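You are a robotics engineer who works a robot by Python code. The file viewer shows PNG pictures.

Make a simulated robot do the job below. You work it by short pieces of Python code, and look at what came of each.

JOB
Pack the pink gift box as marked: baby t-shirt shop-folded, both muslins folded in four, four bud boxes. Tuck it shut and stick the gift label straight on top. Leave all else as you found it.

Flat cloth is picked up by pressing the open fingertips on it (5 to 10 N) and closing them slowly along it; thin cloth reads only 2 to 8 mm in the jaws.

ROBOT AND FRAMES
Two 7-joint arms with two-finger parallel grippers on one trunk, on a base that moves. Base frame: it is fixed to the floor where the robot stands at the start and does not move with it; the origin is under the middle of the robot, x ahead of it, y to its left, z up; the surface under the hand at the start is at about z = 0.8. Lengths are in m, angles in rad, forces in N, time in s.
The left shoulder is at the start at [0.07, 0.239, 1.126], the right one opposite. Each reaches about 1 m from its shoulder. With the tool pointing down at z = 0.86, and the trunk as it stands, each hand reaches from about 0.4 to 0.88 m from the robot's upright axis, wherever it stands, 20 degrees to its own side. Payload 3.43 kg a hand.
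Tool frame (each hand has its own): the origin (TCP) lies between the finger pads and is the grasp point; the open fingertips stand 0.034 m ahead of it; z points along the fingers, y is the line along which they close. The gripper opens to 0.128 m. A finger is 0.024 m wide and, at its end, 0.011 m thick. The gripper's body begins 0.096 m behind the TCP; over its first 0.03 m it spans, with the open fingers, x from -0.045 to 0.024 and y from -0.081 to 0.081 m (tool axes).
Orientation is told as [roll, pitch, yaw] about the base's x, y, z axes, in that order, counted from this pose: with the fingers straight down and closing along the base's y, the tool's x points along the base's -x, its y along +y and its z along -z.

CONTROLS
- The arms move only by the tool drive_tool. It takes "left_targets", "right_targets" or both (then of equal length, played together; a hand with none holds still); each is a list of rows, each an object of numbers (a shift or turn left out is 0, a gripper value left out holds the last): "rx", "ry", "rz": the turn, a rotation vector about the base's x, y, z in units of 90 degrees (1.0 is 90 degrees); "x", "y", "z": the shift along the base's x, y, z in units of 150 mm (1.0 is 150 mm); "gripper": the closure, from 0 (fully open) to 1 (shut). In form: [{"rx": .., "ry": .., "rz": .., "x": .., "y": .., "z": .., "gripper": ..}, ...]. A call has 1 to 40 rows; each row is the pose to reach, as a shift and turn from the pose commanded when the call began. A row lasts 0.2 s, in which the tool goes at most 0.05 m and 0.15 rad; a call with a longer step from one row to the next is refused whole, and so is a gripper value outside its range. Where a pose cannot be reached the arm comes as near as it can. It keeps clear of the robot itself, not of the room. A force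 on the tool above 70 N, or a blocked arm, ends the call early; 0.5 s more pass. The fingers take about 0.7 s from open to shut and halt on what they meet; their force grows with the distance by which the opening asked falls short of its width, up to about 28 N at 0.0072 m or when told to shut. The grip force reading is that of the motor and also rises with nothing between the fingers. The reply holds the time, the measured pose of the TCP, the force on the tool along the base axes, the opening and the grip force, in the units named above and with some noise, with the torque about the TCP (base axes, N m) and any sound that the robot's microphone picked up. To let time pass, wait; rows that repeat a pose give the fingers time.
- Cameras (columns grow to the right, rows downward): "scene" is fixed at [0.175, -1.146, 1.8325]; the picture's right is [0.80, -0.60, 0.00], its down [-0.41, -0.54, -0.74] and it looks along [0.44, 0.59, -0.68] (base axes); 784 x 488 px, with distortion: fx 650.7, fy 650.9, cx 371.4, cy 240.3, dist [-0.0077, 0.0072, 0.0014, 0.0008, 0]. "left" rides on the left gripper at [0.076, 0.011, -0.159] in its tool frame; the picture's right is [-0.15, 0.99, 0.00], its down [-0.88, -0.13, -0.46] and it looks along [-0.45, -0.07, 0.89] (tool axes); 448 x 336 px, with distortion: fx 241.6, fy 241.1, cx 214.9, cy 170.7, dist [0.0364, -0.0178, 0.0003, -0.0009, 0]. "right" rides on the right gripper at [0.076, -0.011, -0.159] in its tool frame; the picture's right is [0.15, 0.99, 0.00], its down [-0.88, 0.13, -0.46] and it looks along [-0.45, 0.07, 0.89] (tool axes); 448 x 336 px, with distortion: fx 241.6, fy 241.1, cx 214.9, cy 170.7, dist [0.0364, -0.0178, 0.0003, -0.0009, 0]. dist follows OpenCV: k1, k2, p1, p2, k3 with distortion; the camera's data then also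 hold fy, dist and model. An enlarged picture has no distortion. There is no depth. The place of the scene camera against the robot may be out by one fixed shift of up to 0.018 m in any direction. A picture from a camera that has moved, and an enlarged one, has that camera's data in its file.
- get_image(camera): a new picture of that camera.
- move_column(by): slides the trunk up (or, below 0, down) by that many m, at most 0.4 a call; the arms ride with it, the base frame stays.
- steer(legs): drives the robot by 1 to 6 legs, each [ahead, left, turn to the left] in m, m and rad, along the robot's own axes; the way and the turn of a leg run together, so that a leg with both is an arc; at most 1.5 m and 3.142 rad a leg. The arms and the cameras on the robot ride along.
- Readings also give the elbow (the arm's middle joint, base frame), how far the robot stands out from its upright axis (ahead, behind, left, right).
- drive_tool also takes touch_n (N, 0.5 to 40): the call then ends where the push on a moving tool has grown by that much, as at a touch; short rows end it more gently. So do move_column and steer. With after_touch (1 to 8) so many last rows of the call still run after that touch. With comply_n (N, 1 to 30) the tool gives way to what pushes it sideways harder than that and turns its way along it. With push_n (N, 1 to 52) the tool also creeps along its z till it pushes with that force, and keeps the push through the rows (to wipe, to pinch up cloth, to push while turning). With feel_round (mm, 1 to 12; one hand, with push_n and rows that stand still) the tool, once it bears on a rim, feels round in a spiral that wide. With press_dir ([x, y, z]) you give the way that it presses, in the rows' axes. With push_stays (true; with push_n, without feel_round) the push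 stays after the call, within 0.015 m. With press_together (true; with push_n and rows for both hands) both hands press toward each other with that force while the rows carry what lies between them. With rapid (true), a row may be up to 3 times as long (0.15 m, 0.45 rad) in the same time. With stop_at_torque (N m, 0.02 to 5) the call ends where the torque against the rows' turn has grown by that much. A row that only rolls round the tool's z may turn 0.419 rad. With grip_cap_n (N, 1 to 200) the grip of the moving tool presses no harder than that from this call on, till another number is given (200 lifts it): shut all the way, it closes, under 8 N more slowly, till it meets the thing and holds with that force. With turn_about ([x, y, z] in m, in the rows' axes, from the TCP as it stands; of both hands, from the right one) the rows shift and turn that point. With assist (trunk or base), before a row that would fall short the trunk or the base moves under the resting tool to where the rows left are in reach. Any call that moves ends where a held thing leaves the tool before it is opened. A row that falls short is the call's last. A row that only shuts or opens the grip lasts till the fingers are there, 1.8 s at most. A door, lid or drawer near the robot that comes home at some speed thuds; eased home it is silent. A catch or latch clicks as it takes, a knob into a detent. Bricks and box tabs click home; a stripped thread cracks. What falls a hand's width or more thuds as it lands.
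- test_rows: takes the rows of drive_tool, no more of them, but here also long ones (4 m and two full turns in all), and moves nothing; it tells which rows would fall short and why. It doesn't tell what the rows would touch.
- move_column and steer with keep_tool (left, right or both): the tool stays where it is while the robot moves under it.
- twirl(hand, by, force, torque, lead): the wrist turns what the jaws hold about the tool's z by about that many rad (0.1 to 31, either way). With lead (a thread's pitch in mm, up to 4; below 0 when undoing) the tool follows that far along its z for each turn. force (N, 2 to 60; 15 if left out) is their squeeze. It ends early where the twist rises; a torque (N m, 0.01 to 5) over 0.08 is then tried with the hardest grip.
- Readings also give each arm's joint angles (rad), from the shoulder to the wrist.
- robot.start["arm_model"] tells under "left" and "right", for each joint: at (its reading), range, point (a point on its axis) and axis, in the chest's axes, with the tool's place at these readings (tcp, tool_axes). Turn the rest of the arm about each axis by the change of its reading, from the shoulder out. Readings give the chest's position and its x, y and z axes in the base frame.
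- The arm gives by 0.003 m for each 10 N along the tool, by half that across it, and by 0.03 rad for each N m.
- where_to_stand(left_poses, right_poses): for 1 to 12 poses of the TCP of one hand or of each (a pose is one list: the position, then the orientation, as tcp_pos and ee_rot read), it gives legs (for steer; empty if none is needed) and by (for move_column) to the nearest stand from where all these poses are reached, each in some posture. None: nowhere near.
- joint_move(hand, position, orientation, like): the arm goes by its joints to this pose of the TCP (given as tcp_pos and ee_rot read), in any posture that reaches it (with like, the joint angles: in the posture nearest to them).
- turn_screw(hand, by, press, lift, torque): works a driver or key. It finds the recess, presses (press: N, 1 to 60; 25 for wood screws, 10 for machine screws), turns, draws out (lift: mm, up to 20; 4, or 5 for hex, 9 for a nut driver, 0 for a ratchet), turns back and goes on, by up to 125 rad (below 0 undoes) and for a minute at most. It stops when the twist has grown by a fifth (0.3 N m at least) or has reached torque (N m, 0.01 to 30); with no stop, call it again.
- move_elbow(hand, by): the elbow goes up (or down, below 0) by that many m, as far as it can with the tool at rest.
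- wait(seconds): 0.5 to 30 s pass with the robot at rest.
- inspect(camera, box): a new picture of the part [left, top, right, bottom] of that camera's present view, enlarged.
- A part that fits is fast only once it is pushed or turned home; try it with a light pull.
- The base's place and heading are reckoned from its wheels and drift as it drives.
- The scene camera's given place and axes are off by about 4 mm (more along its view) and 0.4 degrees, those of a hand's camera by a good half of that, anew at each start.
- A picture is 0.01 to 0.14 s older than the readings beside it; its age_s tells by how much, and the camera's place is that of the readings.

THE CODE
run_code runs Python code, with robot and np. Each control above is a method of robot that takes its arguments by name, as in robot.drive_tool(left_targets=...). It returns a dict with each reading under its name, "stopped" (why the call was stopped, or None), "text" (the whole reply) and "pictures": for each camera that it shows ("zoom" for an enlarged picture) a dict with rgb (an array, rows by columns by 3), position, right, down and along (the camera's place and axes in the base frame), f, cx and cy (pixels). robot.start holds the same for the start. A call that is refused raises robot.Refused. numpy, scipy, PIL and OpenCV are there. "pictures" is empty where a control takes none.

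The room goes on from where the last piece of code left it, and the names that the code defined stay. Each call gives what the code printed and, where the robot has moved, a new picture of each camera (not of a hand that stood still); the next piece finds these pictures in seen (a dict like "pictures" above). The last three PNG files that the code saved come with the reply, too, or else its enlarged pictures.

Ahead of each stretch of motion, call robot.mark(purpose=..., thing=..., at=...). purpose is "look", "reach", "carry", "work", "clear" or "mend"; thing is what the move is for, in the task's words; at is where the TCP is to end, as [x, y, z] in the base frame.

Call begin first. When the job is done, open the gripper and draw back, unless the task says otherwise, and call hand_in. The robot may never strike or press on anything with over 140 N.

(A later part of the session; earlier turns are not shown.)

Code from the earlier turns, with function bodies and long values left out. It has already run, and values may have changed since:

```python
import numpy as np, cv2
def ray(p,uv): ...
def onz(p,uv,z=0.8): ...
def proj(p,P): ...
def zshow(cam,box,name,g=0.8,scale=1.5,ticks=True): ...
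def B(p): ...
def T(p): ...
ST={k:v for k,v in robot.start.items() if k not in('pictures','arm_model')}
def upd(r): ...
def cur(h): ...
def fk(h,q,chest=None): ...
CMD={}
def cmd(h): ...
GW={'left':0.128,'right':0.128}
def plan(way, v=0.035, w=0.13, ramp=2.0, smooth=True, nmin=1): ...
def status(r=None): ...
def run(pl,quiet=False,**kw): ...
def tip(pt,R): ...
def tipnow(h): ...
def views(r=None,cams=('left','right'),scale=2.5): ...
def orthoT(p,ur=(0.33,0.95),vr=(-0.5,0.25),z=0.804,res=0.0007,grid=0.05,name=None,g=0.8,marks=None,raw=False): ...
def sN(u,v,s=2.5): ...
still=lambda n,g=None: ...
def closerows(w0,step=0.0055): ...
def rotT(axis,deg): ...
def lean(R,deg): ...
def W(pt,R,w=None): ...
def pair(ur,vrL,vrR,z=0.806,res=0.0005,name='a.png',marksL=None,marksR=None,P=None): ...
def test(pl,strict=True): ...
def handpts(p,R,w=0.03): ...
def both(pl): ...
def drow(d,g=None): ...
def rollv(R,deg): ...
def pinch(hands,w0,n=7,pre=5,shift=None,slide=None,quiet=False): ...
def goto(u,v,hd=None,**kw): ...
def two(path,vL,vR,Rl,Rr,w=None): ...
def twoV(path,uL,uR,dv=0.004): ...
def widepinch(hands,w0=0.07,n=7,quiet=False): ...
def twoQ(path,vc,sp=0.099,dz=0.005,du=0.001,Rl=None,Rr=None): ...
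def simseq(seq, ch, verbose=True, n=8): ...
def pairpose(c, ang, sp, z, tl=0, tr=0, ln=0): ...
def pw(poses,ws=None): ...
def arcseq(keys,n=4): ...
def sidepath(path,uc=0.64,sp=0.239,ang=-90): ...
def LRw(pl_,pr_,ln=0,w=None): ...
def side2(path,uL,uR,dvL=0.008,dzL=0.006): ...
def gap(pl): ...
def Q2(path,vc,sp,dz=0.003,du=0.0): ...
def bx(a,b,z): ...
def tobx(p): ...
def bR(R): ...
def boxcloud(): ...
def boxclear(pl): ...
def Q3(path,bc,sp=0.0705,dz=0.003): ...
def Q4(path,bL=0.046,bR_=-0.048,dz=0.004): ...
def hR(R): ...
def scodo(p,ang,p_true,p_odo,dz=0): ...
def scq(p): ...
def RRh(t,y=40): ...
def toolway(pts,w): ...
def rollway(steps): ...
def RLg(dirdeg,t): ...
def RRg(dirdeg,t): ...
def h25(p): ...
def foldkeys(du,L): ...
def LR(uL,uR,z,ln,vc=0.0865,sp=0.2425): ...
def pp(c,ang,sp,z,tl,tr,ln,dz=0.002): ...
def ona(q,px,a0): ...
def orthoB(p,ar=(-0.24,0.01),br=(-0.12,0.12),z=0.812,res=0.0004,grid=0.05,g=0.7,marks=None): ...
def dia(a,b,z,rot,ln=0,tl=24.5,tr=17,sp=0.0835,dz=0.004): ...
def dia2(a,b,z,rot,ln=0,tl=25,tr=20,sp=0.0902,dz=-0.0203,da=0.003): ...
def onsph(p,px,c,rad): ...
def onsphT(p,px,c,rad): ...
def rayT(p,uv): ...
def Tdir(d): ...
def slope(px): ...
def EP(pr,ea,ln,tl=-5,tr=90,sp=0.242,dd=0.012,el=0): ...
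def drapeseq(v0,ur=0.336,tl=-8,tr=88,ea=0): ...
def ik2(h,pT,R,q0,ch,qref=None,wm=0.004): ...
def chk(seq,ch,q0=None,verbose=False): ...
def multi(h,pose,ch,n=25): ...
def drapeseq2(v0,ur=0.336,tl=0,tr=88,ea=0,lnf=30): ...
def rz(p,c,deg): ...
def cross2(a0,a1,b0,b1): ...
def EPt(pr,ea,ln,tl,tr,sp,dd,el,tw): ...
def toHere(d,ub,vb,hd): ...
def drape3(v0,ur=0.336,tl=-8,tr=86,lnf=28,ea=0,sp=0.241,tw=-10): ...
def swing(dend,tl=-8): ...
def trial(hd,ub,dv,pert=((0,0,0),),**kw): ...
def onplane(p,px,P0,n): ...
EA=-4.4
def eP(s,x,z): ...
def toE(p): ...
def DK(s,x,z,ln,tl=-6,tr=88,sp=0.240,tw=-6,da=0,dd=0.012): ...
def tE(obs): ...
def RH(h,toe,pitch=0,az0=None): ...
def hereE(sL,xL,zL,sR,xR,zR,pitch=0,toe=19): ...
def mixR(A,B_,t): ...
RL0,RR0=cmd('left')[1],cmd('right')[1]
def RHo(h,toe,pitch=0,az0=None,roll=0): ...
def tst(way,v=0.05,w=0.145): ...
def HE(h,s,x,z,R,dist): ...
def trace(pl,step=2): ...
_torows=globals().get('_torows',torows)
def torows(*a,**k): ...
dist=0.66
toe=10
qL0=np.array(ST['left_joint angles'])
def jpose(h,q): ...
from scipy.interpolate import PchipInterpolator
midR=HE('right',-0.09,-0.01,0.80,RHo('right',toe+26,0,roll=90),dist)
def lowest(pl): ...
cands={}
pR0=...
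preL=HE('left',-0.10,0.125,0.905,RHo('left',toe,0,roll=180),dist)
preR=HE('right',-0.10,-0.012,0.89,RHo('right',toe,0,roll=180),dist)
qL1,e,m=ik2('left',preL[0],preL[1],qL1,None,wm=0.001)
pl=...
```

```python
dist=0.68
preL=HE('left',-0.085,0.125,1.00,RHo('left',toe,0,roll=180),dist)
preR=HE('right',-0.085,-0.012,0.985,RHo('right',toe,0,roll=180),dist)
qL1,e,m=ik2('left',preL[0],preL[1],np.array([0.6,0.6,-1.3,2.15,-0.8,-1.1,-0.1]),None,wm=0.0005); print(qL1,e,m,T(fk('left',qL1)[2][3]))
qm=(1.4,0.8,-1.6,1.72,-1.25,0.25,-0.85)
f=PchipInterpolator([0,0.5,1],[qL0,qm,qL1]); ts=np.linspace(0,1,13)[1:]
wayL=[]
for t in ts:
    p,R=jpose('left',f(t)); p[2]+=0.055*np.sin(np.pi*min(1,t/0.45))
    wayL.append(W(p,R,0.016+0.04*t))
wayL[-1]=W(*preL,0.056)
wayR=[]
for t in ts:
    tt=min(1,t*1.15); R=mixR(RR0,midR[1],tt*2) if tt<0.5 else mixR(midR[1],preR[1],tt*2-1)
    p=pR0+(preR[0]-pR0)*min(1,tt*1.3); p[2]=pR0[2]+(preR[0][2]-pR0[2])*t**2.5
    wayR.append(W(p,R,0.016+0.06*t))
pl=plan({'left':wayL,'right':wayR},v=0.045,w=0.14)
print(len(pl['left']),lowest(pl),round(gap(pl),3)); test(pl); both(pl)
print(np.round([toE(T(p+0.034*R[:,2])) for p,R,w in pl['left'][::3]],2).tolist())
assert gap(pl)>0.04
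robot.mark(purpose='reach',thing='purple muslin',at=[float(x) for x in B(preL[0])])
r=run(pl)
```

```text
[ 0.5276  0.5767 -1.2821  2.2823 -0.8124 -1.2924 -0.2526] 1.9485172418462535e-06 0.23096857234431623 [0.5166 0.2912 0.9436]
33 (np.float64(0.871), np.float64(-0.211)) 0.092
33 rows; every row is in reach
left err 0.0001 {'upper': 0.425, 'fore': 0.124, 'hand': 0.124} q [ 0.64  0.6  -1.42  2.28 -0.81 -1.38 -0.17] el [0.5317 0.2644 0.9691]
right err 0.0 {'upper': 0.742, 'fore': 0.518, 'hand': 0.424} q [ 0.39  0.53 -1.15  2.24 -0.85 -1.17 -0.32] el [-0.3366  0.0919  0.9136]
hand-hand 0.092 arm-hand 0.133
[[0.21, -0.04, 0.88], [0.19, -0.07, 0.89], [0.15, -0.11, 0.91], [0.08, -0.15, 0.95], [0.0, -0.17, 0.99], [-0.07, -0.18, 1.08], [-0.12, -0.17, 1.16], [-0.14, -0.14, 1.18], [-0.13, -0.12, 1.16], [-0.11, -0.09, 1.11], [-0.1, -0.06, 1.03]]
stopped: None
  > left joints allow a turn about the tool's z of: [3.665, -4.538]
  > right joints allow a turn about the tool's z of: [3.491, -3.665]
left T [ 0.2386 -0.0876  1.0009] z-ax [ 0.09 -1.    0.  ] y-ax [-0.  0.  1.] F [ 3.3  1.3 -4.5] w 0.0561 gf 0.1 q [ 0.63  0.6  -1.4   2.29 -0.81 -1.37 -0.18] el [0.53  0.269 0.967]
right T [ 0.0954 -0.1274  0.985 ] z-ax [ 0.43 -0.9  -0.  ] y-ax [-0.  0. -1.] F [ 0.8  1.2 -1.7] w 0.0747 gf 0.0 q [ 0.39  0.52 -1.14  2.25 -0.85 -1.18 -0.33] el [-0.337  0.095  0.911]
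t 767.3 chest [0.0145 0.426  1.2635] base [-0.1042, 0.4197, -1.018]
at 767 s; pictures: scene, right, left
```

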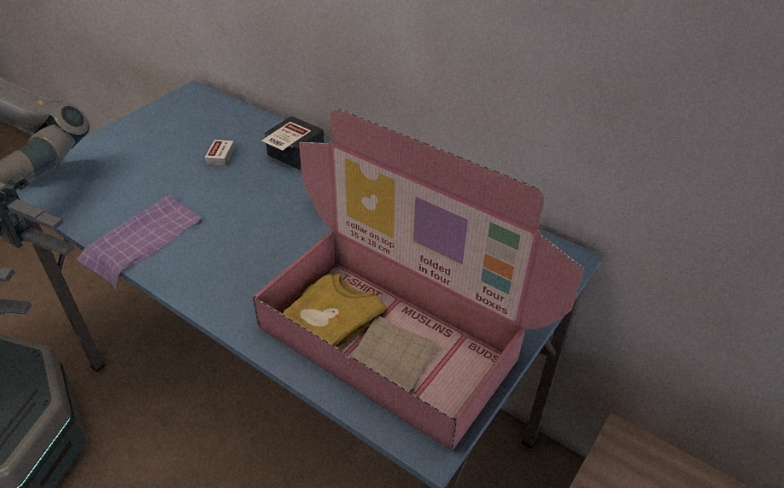

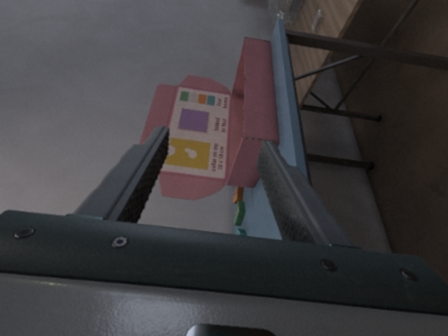

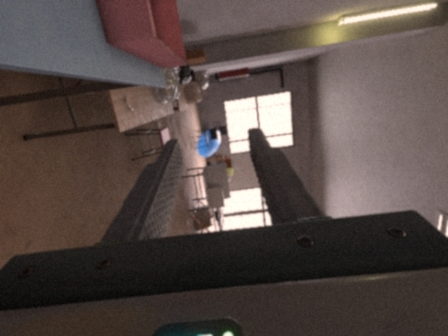

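```python
SG=eP(-0.69,0.056,0)
robot.mark(purpose='reach',thing='purple muslin',at=[float(x) for x in B(eP(-0.095,0.0,0.83))])
r=goto(SG[0],SG[1],16+EA)
print([l for l in r['text'].split('\n')][-3:])
print(toE(tipnow('left')),toE(tipnow('right')))
ps=robot.get_image(camera='scene')['pictures']['scene']; q=scq(ps)
for h in ('left','right'): print(h,proj(q,B(tipnow(h))))
```

```text
stopped: None
  > cut short: leg 1
left T [0.2251 0.0427 1.0007] z-ax [ 0.96 -0.28  0.  ] y-ax [-0.  0.  1.] F [ 0.1  3.  -4.4] w 0.0561 gf 0.0 q [ 0.63  0.6  -1.4   2.29 -0.81 -1.37 -0.18] el [0.    0.444 0.967]
right T [ 0.2086 -0.1049  0.9855] z-ax [ 1.    0.07 -0.  ] y-ax [-0. -0. -1.] F [-1.   1.5 -1.6] w 0.0747 gf 0.1 q [ 0.39  0.52 -1.14  2.26 -0.84 -1.18 -0.34] el [-0.157 -0.425  0.911]
t 770.8 chest [-0.3358  0.024   1.2634] base [-0.3344, -0.0706, 0.171]
['chest position: [-0.3294, -0.0695, 1.2634]', 'chest axes: [[0.9849, 0.1728, -0.0028], [-0.1729, 0.9849, -0.0009], [0.0026, 0.0014, 1.0]]', 'cut short: leg 1']
[-0.0926  0.1165  1.0007] [-0.0974 -0.0201  0.9854]
left [ 20.2368 205.091 ]
right [ 59.5131 238.6353]
at 771 s; pictures: scene, right, left
```

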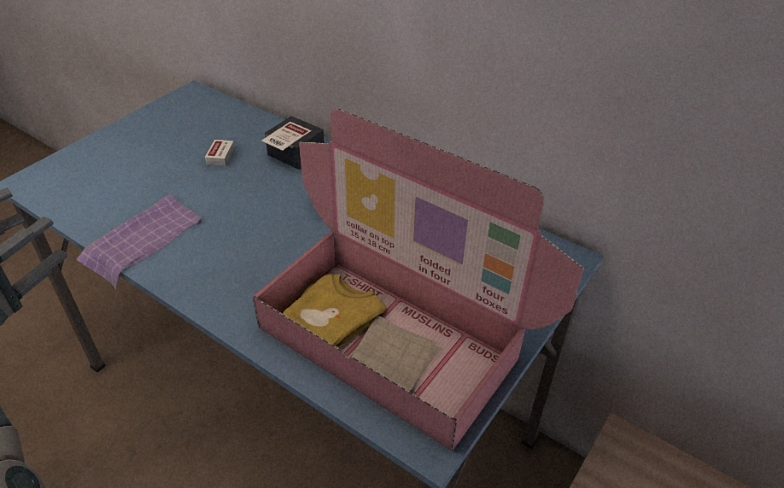

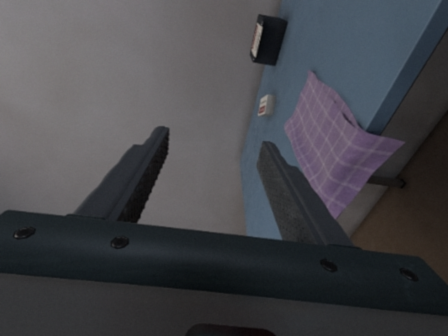

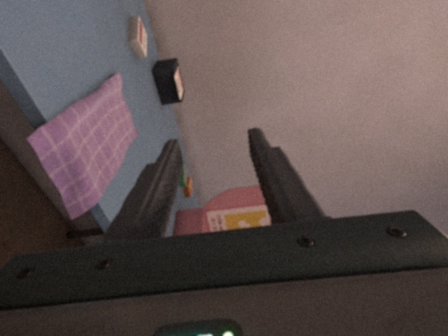

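```python
zl=zshow('left',[0,60,200,240],'zl.png',g=0.6,scale=2.2)
zr=zshow('right',[250,55,448,235],'zr.png',g=0.6,scale=2.2)
```

```text
at 771 s; pictures: zl.png, zr.png
```

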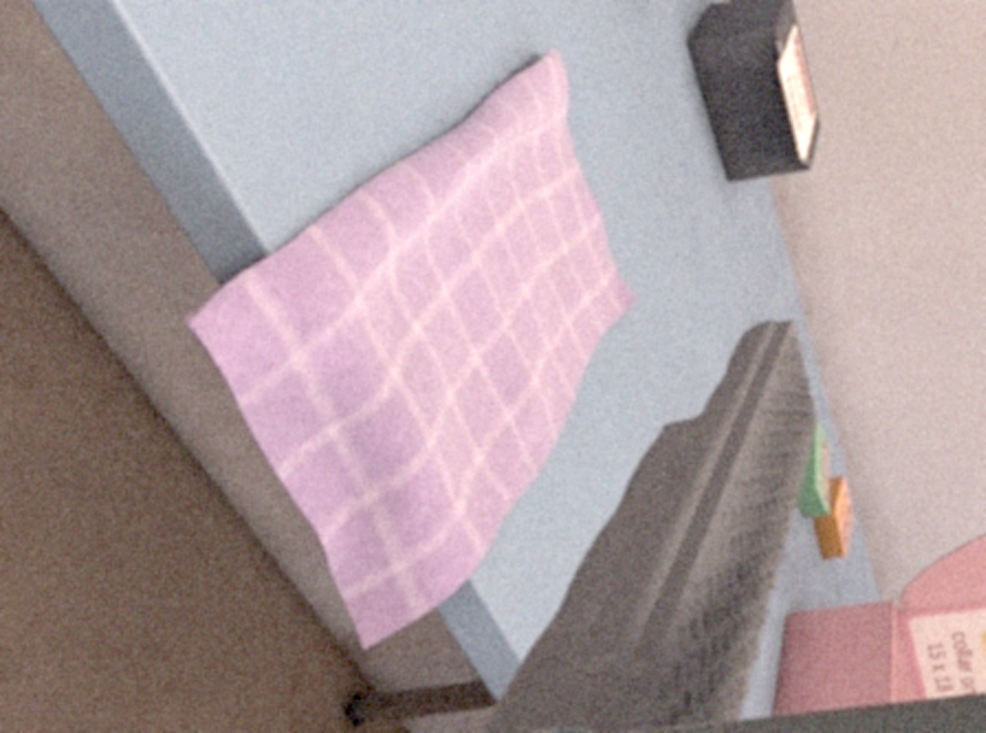

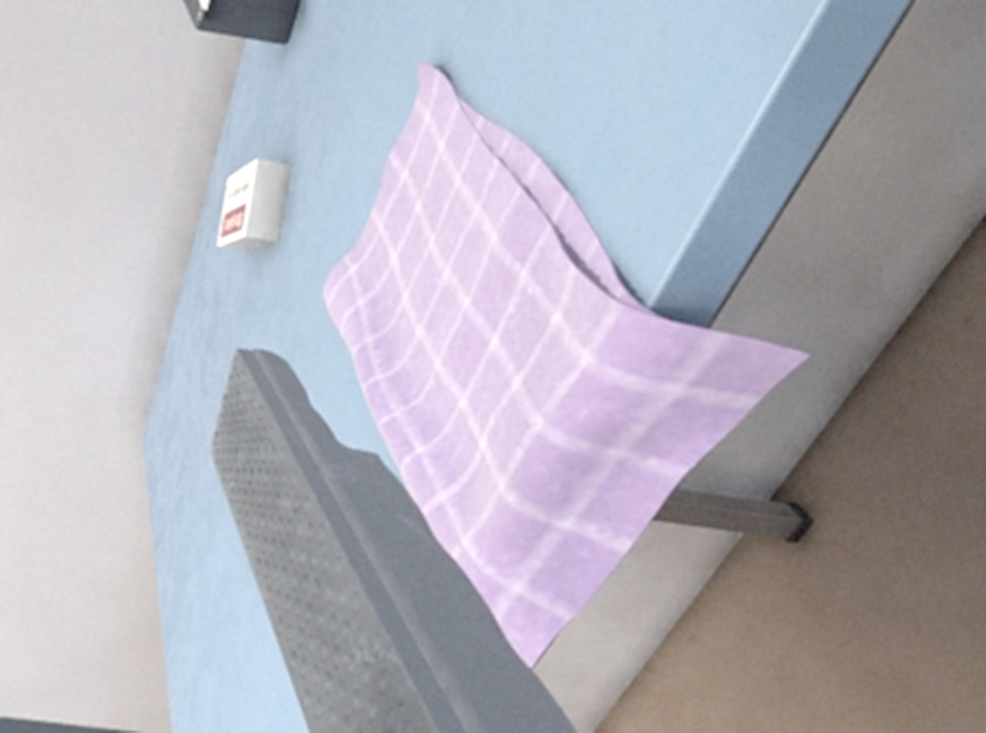

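```python
print('near open',tE([(zl,(364,650)),(zr,(810,354))]))
print('far open',tE([(zl,(635,298)),(zr,(417,60))]))
print('far fold',tE([(zl,(556,52)),(zr,(323,293))]))
for nm,a,b in [('s1',(345,597),(757,400)),('s2',(323,540),(688,470)),('s3',(279,476),(628,549)),('s4',(238,404),(573,616))]:
    print(nm,tE([(zl,a),(zr,b)]))
print('near fold',[np.round(toE(T(onz(zl,(187,322),z))),3) for z in (0.785,0.795,0.805)])
for nm,p,pxs in [('L',zl,[(117,0),(268,250),(470,580),(520,665)]),('R',zr,[(828,0),(650,305)])]:
    print(nm,[np.round(toE(T(onz(p,px,0.8))),4) for px in pxs])
print('lower edge',[np.round(toE(T(onz(zr,px,z))),4) for px in [(912,0),(710,327)] for z in (0.78,0.775)])
```

```text
near open (array([-0.0229, -0.022 ,  0.765 ]), [array([-3.,  2.]), array([-4., -2.])])
far open (array([ 0.2456, -0.0348,  0.8051]), [array([-0.,  0.]), array([-0., -0.])])
far fold (array([0.2621, 0.1012, 0.8067]), [array([-1.,  0.]), array([-1., -0.])])
s1 (array([-0.0151, -0.0018,  0.7647]), [array([-4.,  2.]), array([-5., -2.])])
s2 (array([-0.015 ,  0.0259,  0.7718]), [array([-4.,  2.]), array([-5., -2.])])
s3 (array([-0.0184,  0.0576,  0.7769]), [array([-3.,  2.]), array([-3., -2.])])
s4 (array([-0.021 ,  0.0875,  0.7831]), [array([-3.,  2.]), array([-3., -2.])])
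near fold [array([-0.019,  0.115,  0.785]), array([-0.03 ,  0.12 ,  0.795]), array([-0.04 ,  0.125,  0.805])]
L [array([0.0096, 0.1926, 0.8   ]), array([0.0069, 0.1223, 0.8   ]), array([ 0.0029, -0.017 ,  0.8   ]), array([ 0.0004, -0.0655,  0.8   ])]
R [array([-0.0029, -0.1071,  0.8   ]), array([-0.0001, -0.0204,  0.8   ])]
lower edge [array([-0.0037, -0.1103,  0.78  ]), array([ 0.0026, -0.11  ,  0.775 ]), array([-0.0023, -0.0172,  0.78  ]), array([ 0.004 , -0.0147,  0.775 ])]
at 771 s; pictures: none, as the robot has not moved
```

```python
pts_old={k:eP(*v) for k,v in dict(nopen=(-0.0229,-0.022,0.765),fopen=(0.2456,-0.0348,0.8051),ffold=(0.2621,0.1012,0.8067),nfold=(-0.022,0.1165,0.788),s1=(-0.0151,-0.0018,0.7647),s2=(-0.015,0.0259,0.7718),s3=(-0.0184,0.0576,0.7769),s4=(-0.021,0.0875,0.7831)).items()}
E0=eP(0.0008,-0.021,0); EA=-6.7; ee=np.array([np.cos(np.radians(EA)),np.sin(np.radians(EA)),0]); nn=np.array([-ee[1],ee[0],0])
for k,v in pts_old.items(): print(k,np.round(toE(v),4))
print(toE(tipnow('left')),toE(tipnow('right')))
robot.mark(purpose='reach',thing='purple muslin',at=[float(x) for x in B(eP(-0.095,0.0,0.80))])
r=upd(robot.move_column(by=-0.18)); CMD.clear(); status(r)
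print(toE(tipnow('left')),toE(tipnow('right')))
zl=zshow('left',[120,20,300,200],'zl.png',g=0.6,scale=2.2)
zr=zshow('right',[150,30,330,210],'zr.png',g=0.6,scale=2.2)
```

```text
nopen [-0.0236 -0.002   0.765 ]
fopen [ 0.2452 -0.004   0.8051]
ffold [0.2562 0.1326 0.8067]
nfold [-0.0283  0.1365  0.788 ]
s1 [-0.0167  0.0185  0.7647]
s2 [-0.0177  0.0462  0.7718]
s3 [-0.0223  0.0778  0.7769]
s4 [-0.0261  0.1075  0.7831]
[-0.0989  0.1336  1.0007] [-0.0981 -0.003   0.9854]
stopped: None
left T [0.2248 0.0412 0.8212] z-ax [ 0.96 -0.28  0.  ] y-ax [-0.  0.  1.] F [-0.1  3.2 -4.4] w 0.0561 gf 0.0 q [ 0.63  0.6  -1.41  2.29 -0.81 -1.37 -0.18] el [0.001 0.444 0.788]
right T [ 0.2081 -0.1059  0.8065] z-ax [ 1.    0.07 -0.  ] y-ax [-0. -0. -1.] F [-0.3  2.1 -1.9] w 0.0747 gf 0.1 q [ 0.39  0.52 -1.14  2.26 -0.84 -1.18 -0.34] el [-0.157 -0.425  0.732]
t 773.7 chest [-0.3365  0.0227  1.084 ] base [-0.3343, -0.0709, 0.169]
[-0.099   0.1321  0.8212] [-0.0985 -0.0041  0.8064]
at 774 s; pictures: scene, right, left, zl.png, zr.png
```

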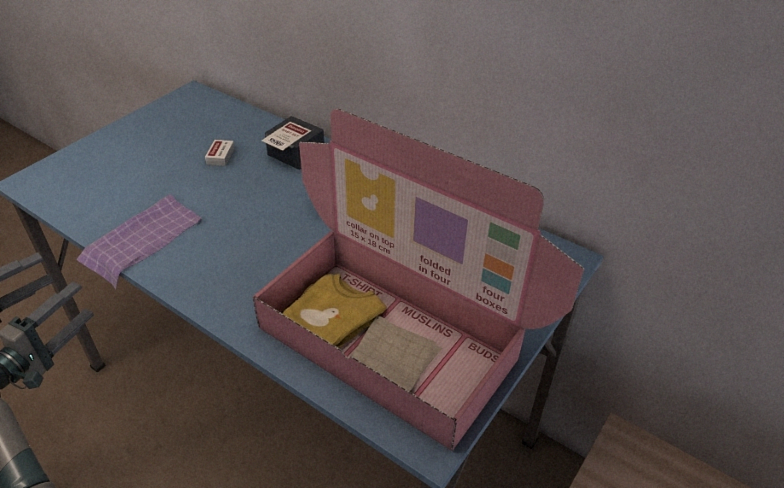

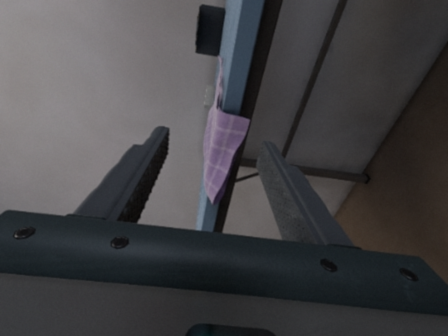

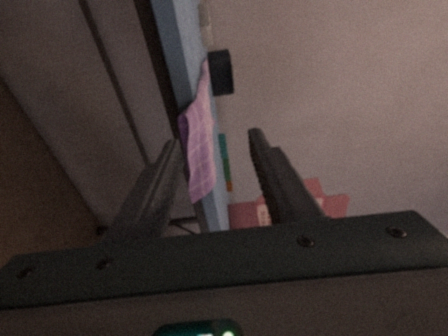

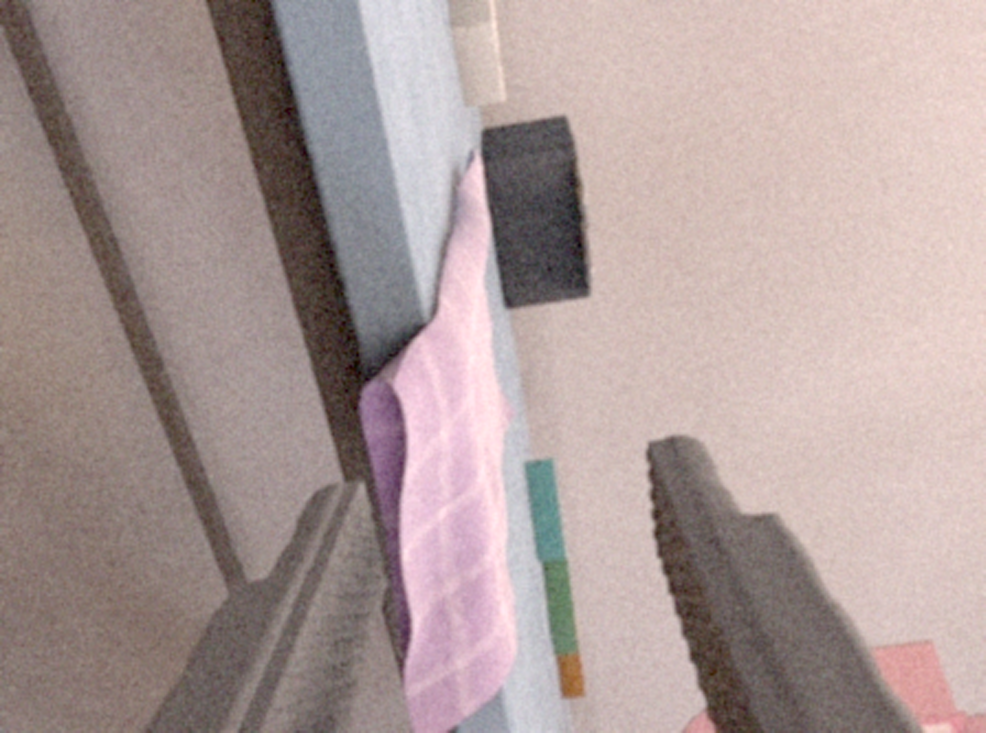

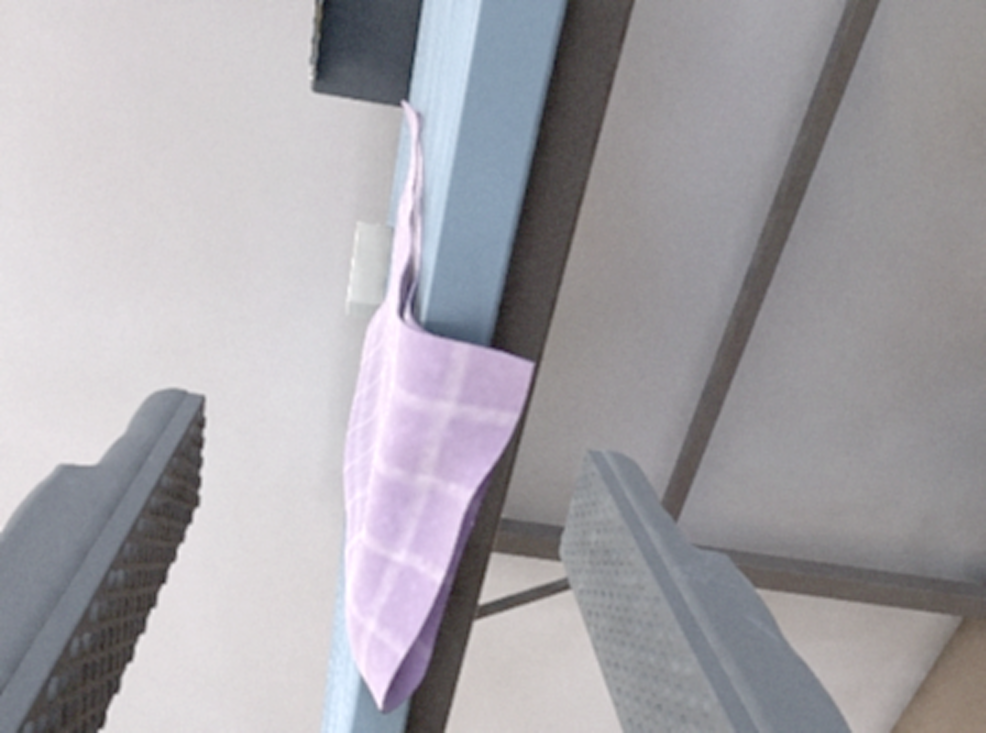

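```python
print('fold tip',tE([(zl,(386,378)),(zr,(385,711))]))
def onS(p,px,s):
    C=T(p['position']); d=Tdir(ray(p,px)[0]); return np.round(toE(C+d*((s-toE(C)[0])/(d@ee))),4)
for px in [(362,388),(360,410),(375,480),(395,580),(408,670)]: print('L lower',px,onS(zl,px,-0.022),onS(zl,px,-0.016))
for px in [(405,703),(425,675),(445,610),(470,530),(533,364)]: print('R lower',px,onS(zr,px,-0.02))
print('edge top',onS(zl,(360,0),0),onS(zl,(425,320),0),onS(zr,(475,0),0),onS(zr,(425,325),0),'bottom',onS(zl,(272,0),0),onS(zr,(567,0),0))
```

```text
fold tip (array([-0.0255,  0.1373,  0.7896]), [array([ 2., -0.]), array([1., 0.])])
L lower (362, 388) [-0.022   0.1341  0.7815] [-0.016   0.1316  0.7803]
L lower (360, 410) [-0.022   0.1278  0.7794] [-0.016   0.1252  0.7782]
L lower (375, 480) [-0.022   0.1057  0.7785] [-0.016   0.1026  0.7773]
L lower (395, 580) [-0.022   0.0703  0.7767] [-0.016   0.0663  0.7754]
L lower (408, 670) [-0.022   0.0338  0.7731] [-0.016   0.029   0.7717]
R lower (405, 703) [-0.02    0.1375  0.7829]
R lower (425, 675) [-0.02    0.1226  0.7781]
R lower (445, 610) [-0.02    0.092   0.7764]
R lower (470, 530) [-0.02    0.0585  0.7745]
R lower (533, 364) [-0.02    0.      0.7682]
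edge top [0.     0.221  0.7997] [0.     0.1423 0.7996] [ 0.     -0.0821  0.8003] [0.     0.002  0.7983] bottom [0.     0.2241 0.7791] [ 0.     -0.0854  0.7783]
at 774 s; pictures: none, as the robot has not moved
```

```python
RLe=RHo('left',10,0,roll=180); RRe=RHo('right',10,0,roll=180)
robot.mark(purpose='reach',thing='purple muslin',at=[float(x) for x in B(eP(-0.04,0.13,0.80))])
wayL=[W(eP(-0.05,0.131,0.797),RLe,0.05),W(eP(-0.02,0.128,0.7955),RLe,0.05),W(eP(-0.004,0.127,0.7955),RLe,0.05)]
wayR=[W(eP(-0.075,0.005,0.80),RRe,0.07),W(eP(-0.055,0.015,0.795),RRe,0.066),W(eP(-0.045,0.02,0.793),RRe,0.066)]
pl=plan({'left':wayL,'right':wayR},v=0.02,w=0.1); test(pl); print(gap(pl)); assert gap(pl)>0.02
r=run(pl,quiet=True)
zl0=zshow('left',[140,60,290,190],'zl0.png',g=0.6,scale=2.2)
print(toE(tipnow('left')),ST['left_force'])
```

```text
8 rows; every row is in reach
0.06971834664759145
[-0.0038  0.128   0.7946] [-1.8, 3.1, -4.6]
at 777 s; pictures: scene, right, left, zl0.png
```

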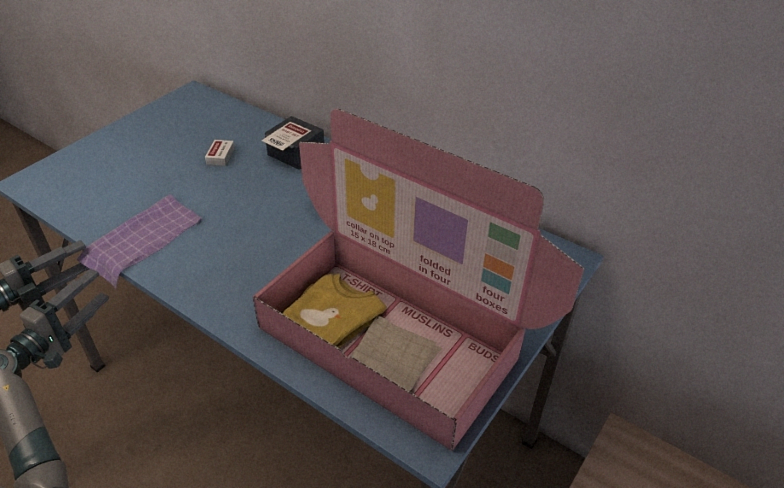

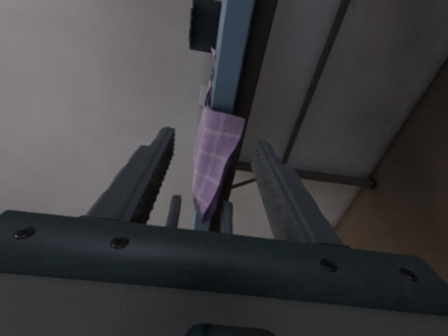

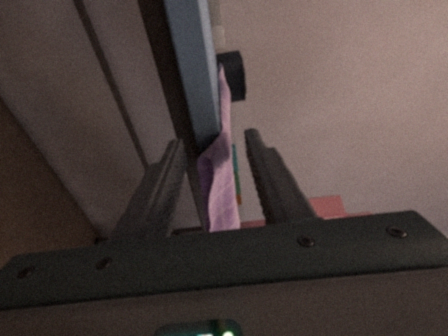

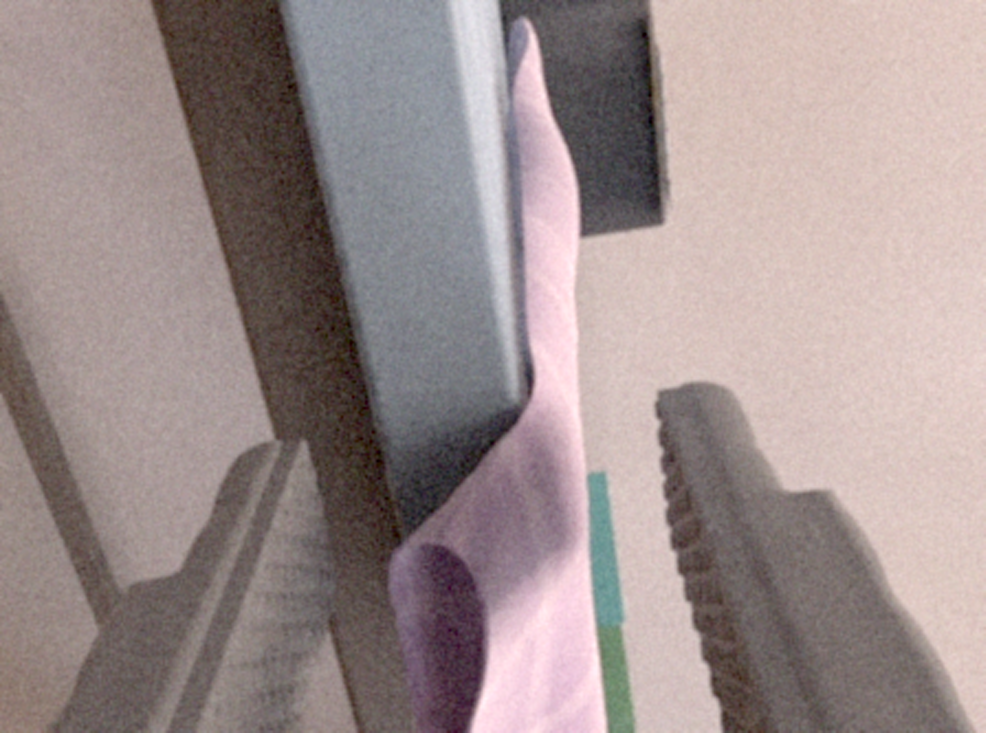

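```python
pl=plan({'left':[W(eP(-0.004,0.128,0.803),RLe,0.05),W(eP(-0.006,0.128,0.809),RLe,0.044),W(eP(-0.007,0.128,0.808),RLe,0.028),W(eP(-0.006,0.128,0.805),RLe,0.012)]},v=0.005,w=0.1,nmin=5)
print(len(pl['left'])); r=run(pl,quiet=True)
r=upd(robot.drive_tool(left_targets=[{'gripper':1.0}]*2)); GW['left']=0.0; status(r)
zl=zshow('left',[140,60,290,190],'zl.png',g=0.6,scale=2.2)
zr=zshow('right',[140,80,300,235],'zr.png',g=0.6,scale=2.2)
zs=zshow('scene',[20,190,170,320],'zs.png',g=0.6,scale=1.2)
```

```text
6
stopped: None
  > left joints allow a turn about the tool's z of: [3.84, -4.014]
left T [0.3166 0.028  0.8048] z-ax [ 0.96 -0.29  0.  ] y-ax [-0. -0.  1.] F [-0.   3.9 -4.7] w 0.0023 gf 27.6 q [ 0.72  0.57 -1.35  2.05 -0.72 -1.18 -0.08] el [0.032 0.43  0.805]
right T [ 0.2648 -0.087   0.7912] z-ax [1.   0.06 0.  ] y-ax [ 0.  0. -1.] F [-1.   1.6 -1.9] w 0.0658 gf 0.1 q [ 0.45  0.44 -1.12  2.08 -0.82 -1.11 -0.3 ] el [-0.125 -0.396  0.729]
t 779.3 chest [-0.3359  0.0228  1.0831] base [-0.3343, -0.0709, 0.169]
at 779 s; pictures: scene, left, zl.png, zr.png, zs.png
```

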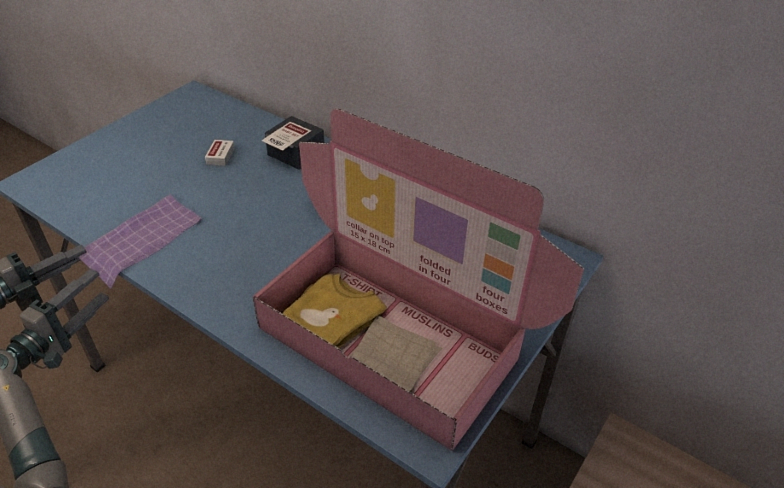

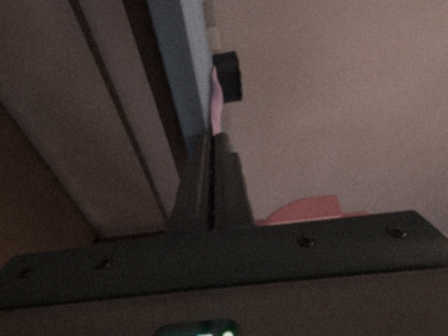

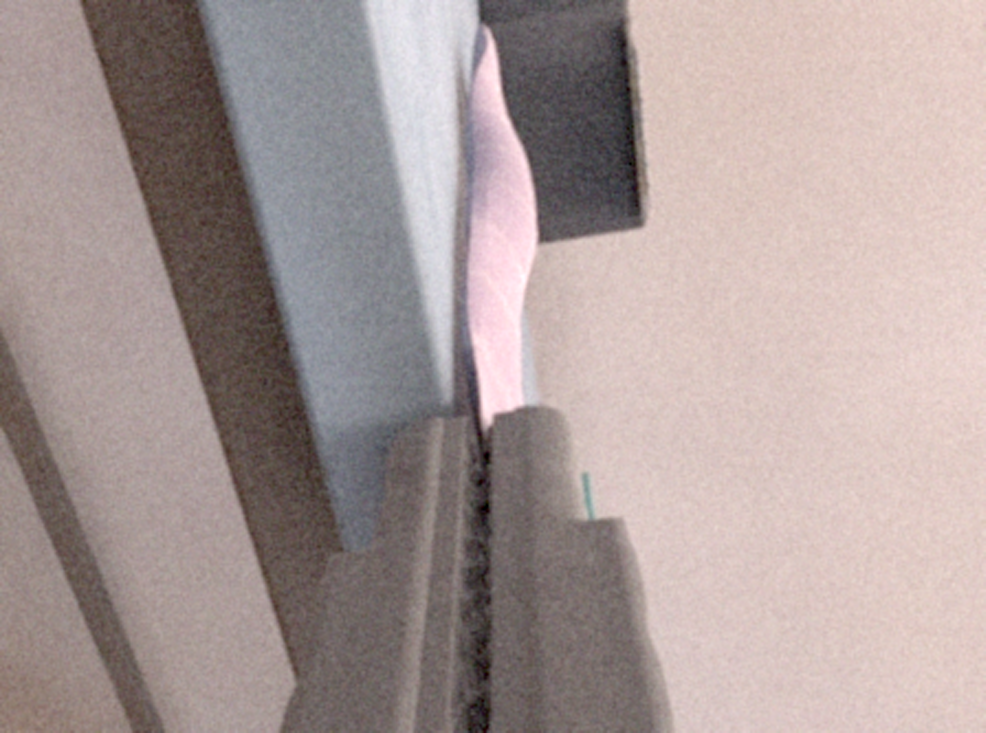

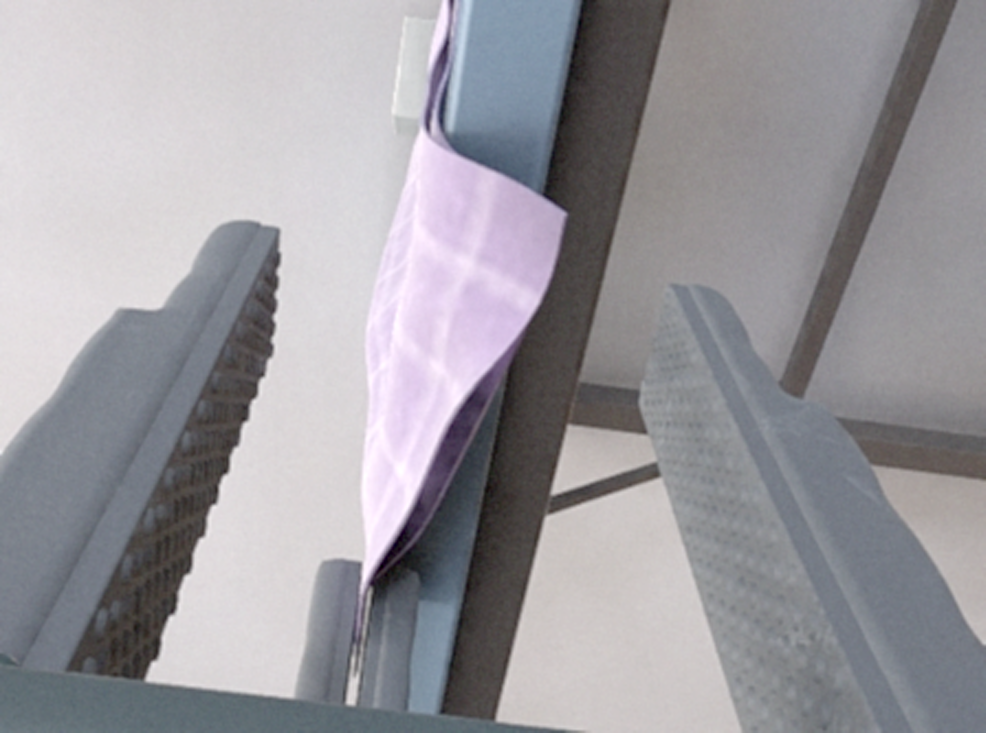

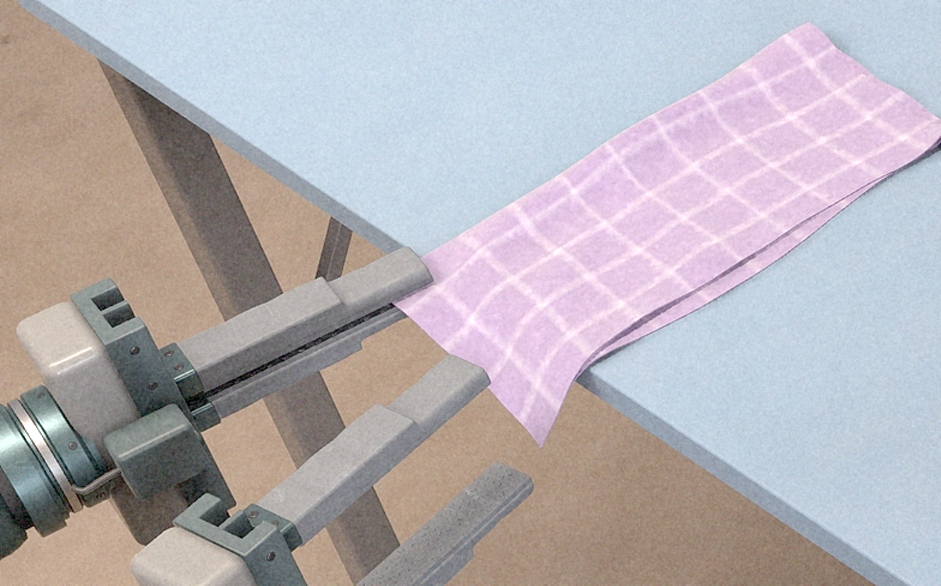

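```python
for px in [(567,214),(545,295),(510,368),(470,450),(430,520)]: print(px,onS(zr,px,-0.03),onS(zr,px,-0.02))
robot.mark(purpose='reach',thing='purple muslin',at=[float(x) for x in B(eP(-0.05,0.0,0.81))])
wayR=[W(eP(-0.025,0.032,0.7915),RRe,0.058),W(eP(-0.004,0.038,0.7915),RRe,0.056),W(eP(-0.005,0.036,0.802),RRe,0.054),W(eP(-0.009,0.027,0.810),RRe,0.048),W(eP(-0.012,0.016,0.812),RRe,0.038),W(eP(-0.014,0.007,0.811),RRe,0.026)]
pl=plan({'right':wayR},v=0.008,w=0.1); test(pl); print(gap(pl)); assert gap(pl)>0.015
r=run(pl)
zr=zshow('right',[140,80,300,235],'zr.png',g=0.6,scale=2.2)
zs=zshow('scene',[20,190,170,320],'zs.png',g=0.6,scale=1.2)
```

```text
(567, 214) [-0.03    0.0025  0.7763] [-0.02    0.0073  0.7749]
(545, 295) [-0.03    0.02    0.7771] [-0.02    0.0257  0.7758]
(510, 368) [-0.03    0.0378  0.781 ] [-0.02    0.0445  0.7799]
(470, 450) [-0.03   0.06   0.786] [-0.02    0.0678  0.7851]
(430, 520) [-0.03    0.0812  0.792 ] [-0.02    0.0901  0.7914]
14 rows; every row is in reach
0.04903827628126223
stopped: None
  > right joints allow a turn about the tool's z of: [2.967, -3.84]
left T [0.3166 0.0277 0.8045] z-ax [ 0.96 -0.29  0.  ] y-ax [-0. -0.  1.] F [-0.1  3.6 -4.7] w 0.0023 gf 28.0 q [ 0.72  0.57 -1.35  2.05 -0.72 -1.18 -0.08] el [0.031 0.429 0.805]
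right T [ 0.2941 -0.1039  0.8097] z-ax [1.   0.06 0.  ] y-ax [ 0. -0. -1.] F [-0.8  1.3 -1.5] w 0.0258 gf 0.0 q [ 0.51  0.46 -1.08  2.06 -0.74 -1.08 -0.31] el [-0.106 -0.407  0.744]
t 782.6 chest [-0.3358  0.0228  1.0827] base [-0.3343, -0.0709, 0.169]
at 783 s; pictures: scene, right, zr.png, zs.png
```

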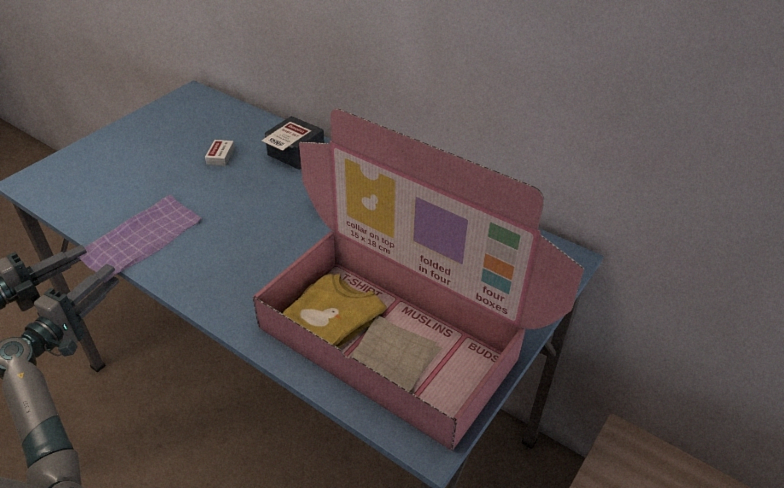

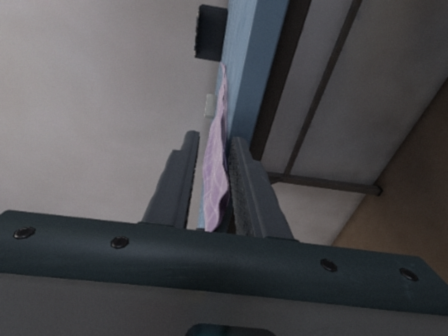

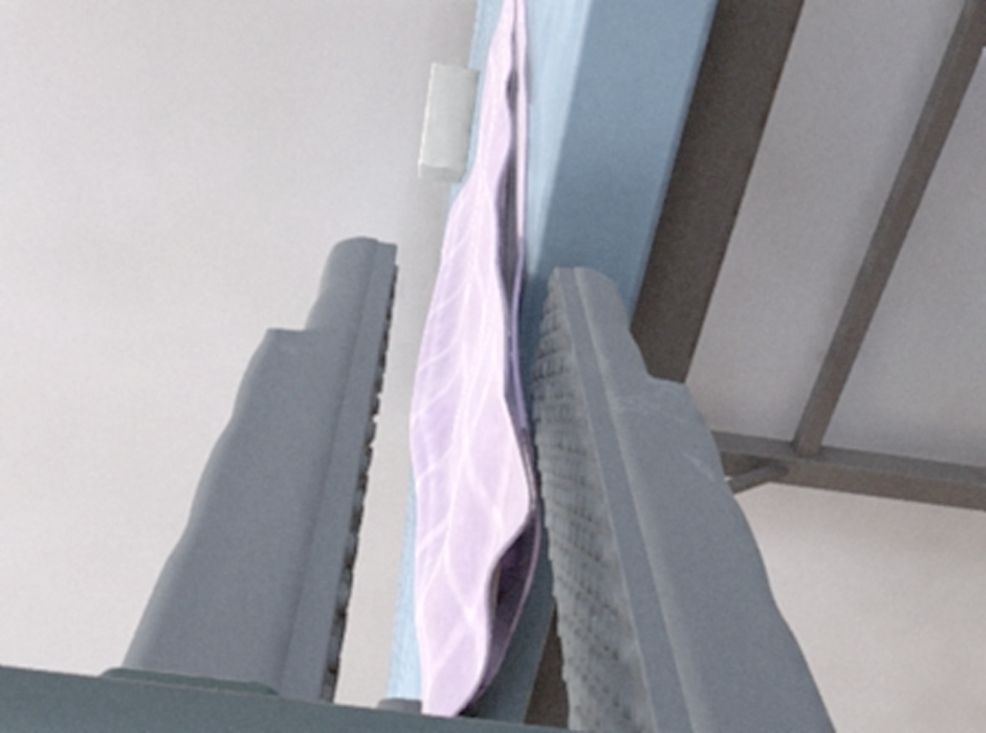

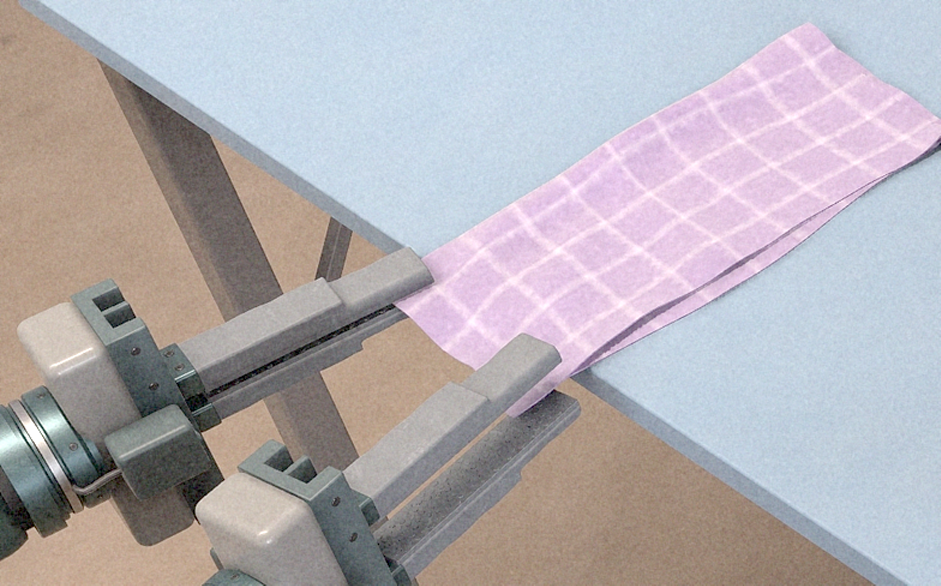

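```python
q=scq(zs); p,R=cur('right'); w=ST['right_grip_width']
for nm,loc,px in [('lower outer',(0.012,w/2,0.034),(579,401)),('lower inner',(-0.012,w/2,0.034),(553,388)),('upper top outer',(0.012,-w/2-0.011,0.034),(560,350)),('upper top inner',(-0.012,-w/2-0.011,0.034),(526,333))]:
    X=p+R@np.array(loc); print(nm,np.round(toE(T(X)),4),np.round(toE(T(onz(q,px,X[2]))),4))
print('corner',np.round(toE(T(onz(q,(513,416),0.800))),4),'edge',np.round(toE(T(onz(q,(575,378),0.805))),4), 'near edge at left jaw',np.round(toE(T(onz(q,(393,303),0.805))),4))
for px,s in [((528,440),-0.04),((530,505),-0.04),((503,375),-0.03),((520,290),-0.01)]: print(px,onS(zr,px,s))
print(toE(tipnow('right')),toE(tipnow('left')))
```

```text
lower outer [-0.0112 -0.0042  0.7969] [-0.012   0.0062  0.7969]
lower inner [-0.0154  0.0194  0.7969] [-0.0148  0.0241  0.7969]
upper top outer [-0.0113 -0.0042  0.8337] [-0.0124  0.0052  0.8337]
upper top inner [-0.0155  0.0195  0.8337] [-0.0159  0.0284  0.8337]
corner [-0.04    0.0196  0.8   ] edge [-0.0071  0.013   0.805 ] near edge at left jaw [-0.0339  0.1316  0.805 ]
(528, 440) [-0.04    0.0109  0.7988]
(530, 505) [-0.04    0.0249  0.796 ]
(503, 375) [-0.03    0.0054  0.8039]
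(520, 290) [-0.01    0.0001  0.8018]
[-0.0133  0.0076  0.8098] [-0.0063  0.1291  0.8045]
at 783 s; pictures: none, as the robot has not moved
```

```python
pl=plan({'right':[W(eP(-0.014,0.0165,0.810),RRe,0.022),W(eP(-0.014,0.016,0.807),RRe,0.012)]},v=0.006,w=0.1,nmin=3)
r=run(pl,quiet=True)
r=upd(robot.drive_tool(right_targets=[{'gripper':1.0}]*2,grip_cap_n=200)); GW['right']=0.0; status(r)
zs=zshow('scene',[20,190,170,320],'zs.png',g=0.6,scale=1.2)
print(toE(tipnow('right')),toE(tipnow('left')))
```

```text
stopped: None
  > right joints allow a turn about the tool's z of: [2.793, -3.84]
left T [0.3166 0.0277 0.8045] z-ax [ 0.96 -0.29  0.  ] y-ax [-0. -0.  1.] F [-0.1  3.6 -4.7] w 0.0023 gf 28.4 q [ 0.72  0.57 -1.35  2.05 -0.72 -1.18 -0.08] el [0.031 0.429 0.805]
right T [ 0.295  -0.0945  0.8057] z-ax [1.   0.06 0.  ] y-ax [ 0. -0. -1.] F [-0.3  0.7 -1.6] w 0.0023 gf 28.0 q [ 0.52  0.44 -1.1   2.04 -0.75 -1.09 -0.3 ] el [-0.102 -0.399  0.743]
t 785.1 chest [-0.3358  0.0228  1.0833] base [-0.3343, -0.0709, 0.169]
[-0.0135  0.0171  0.8057] [-0.0063  0.1291  0.8045]
at 785 s; pictures: scene, right, zs.png
```

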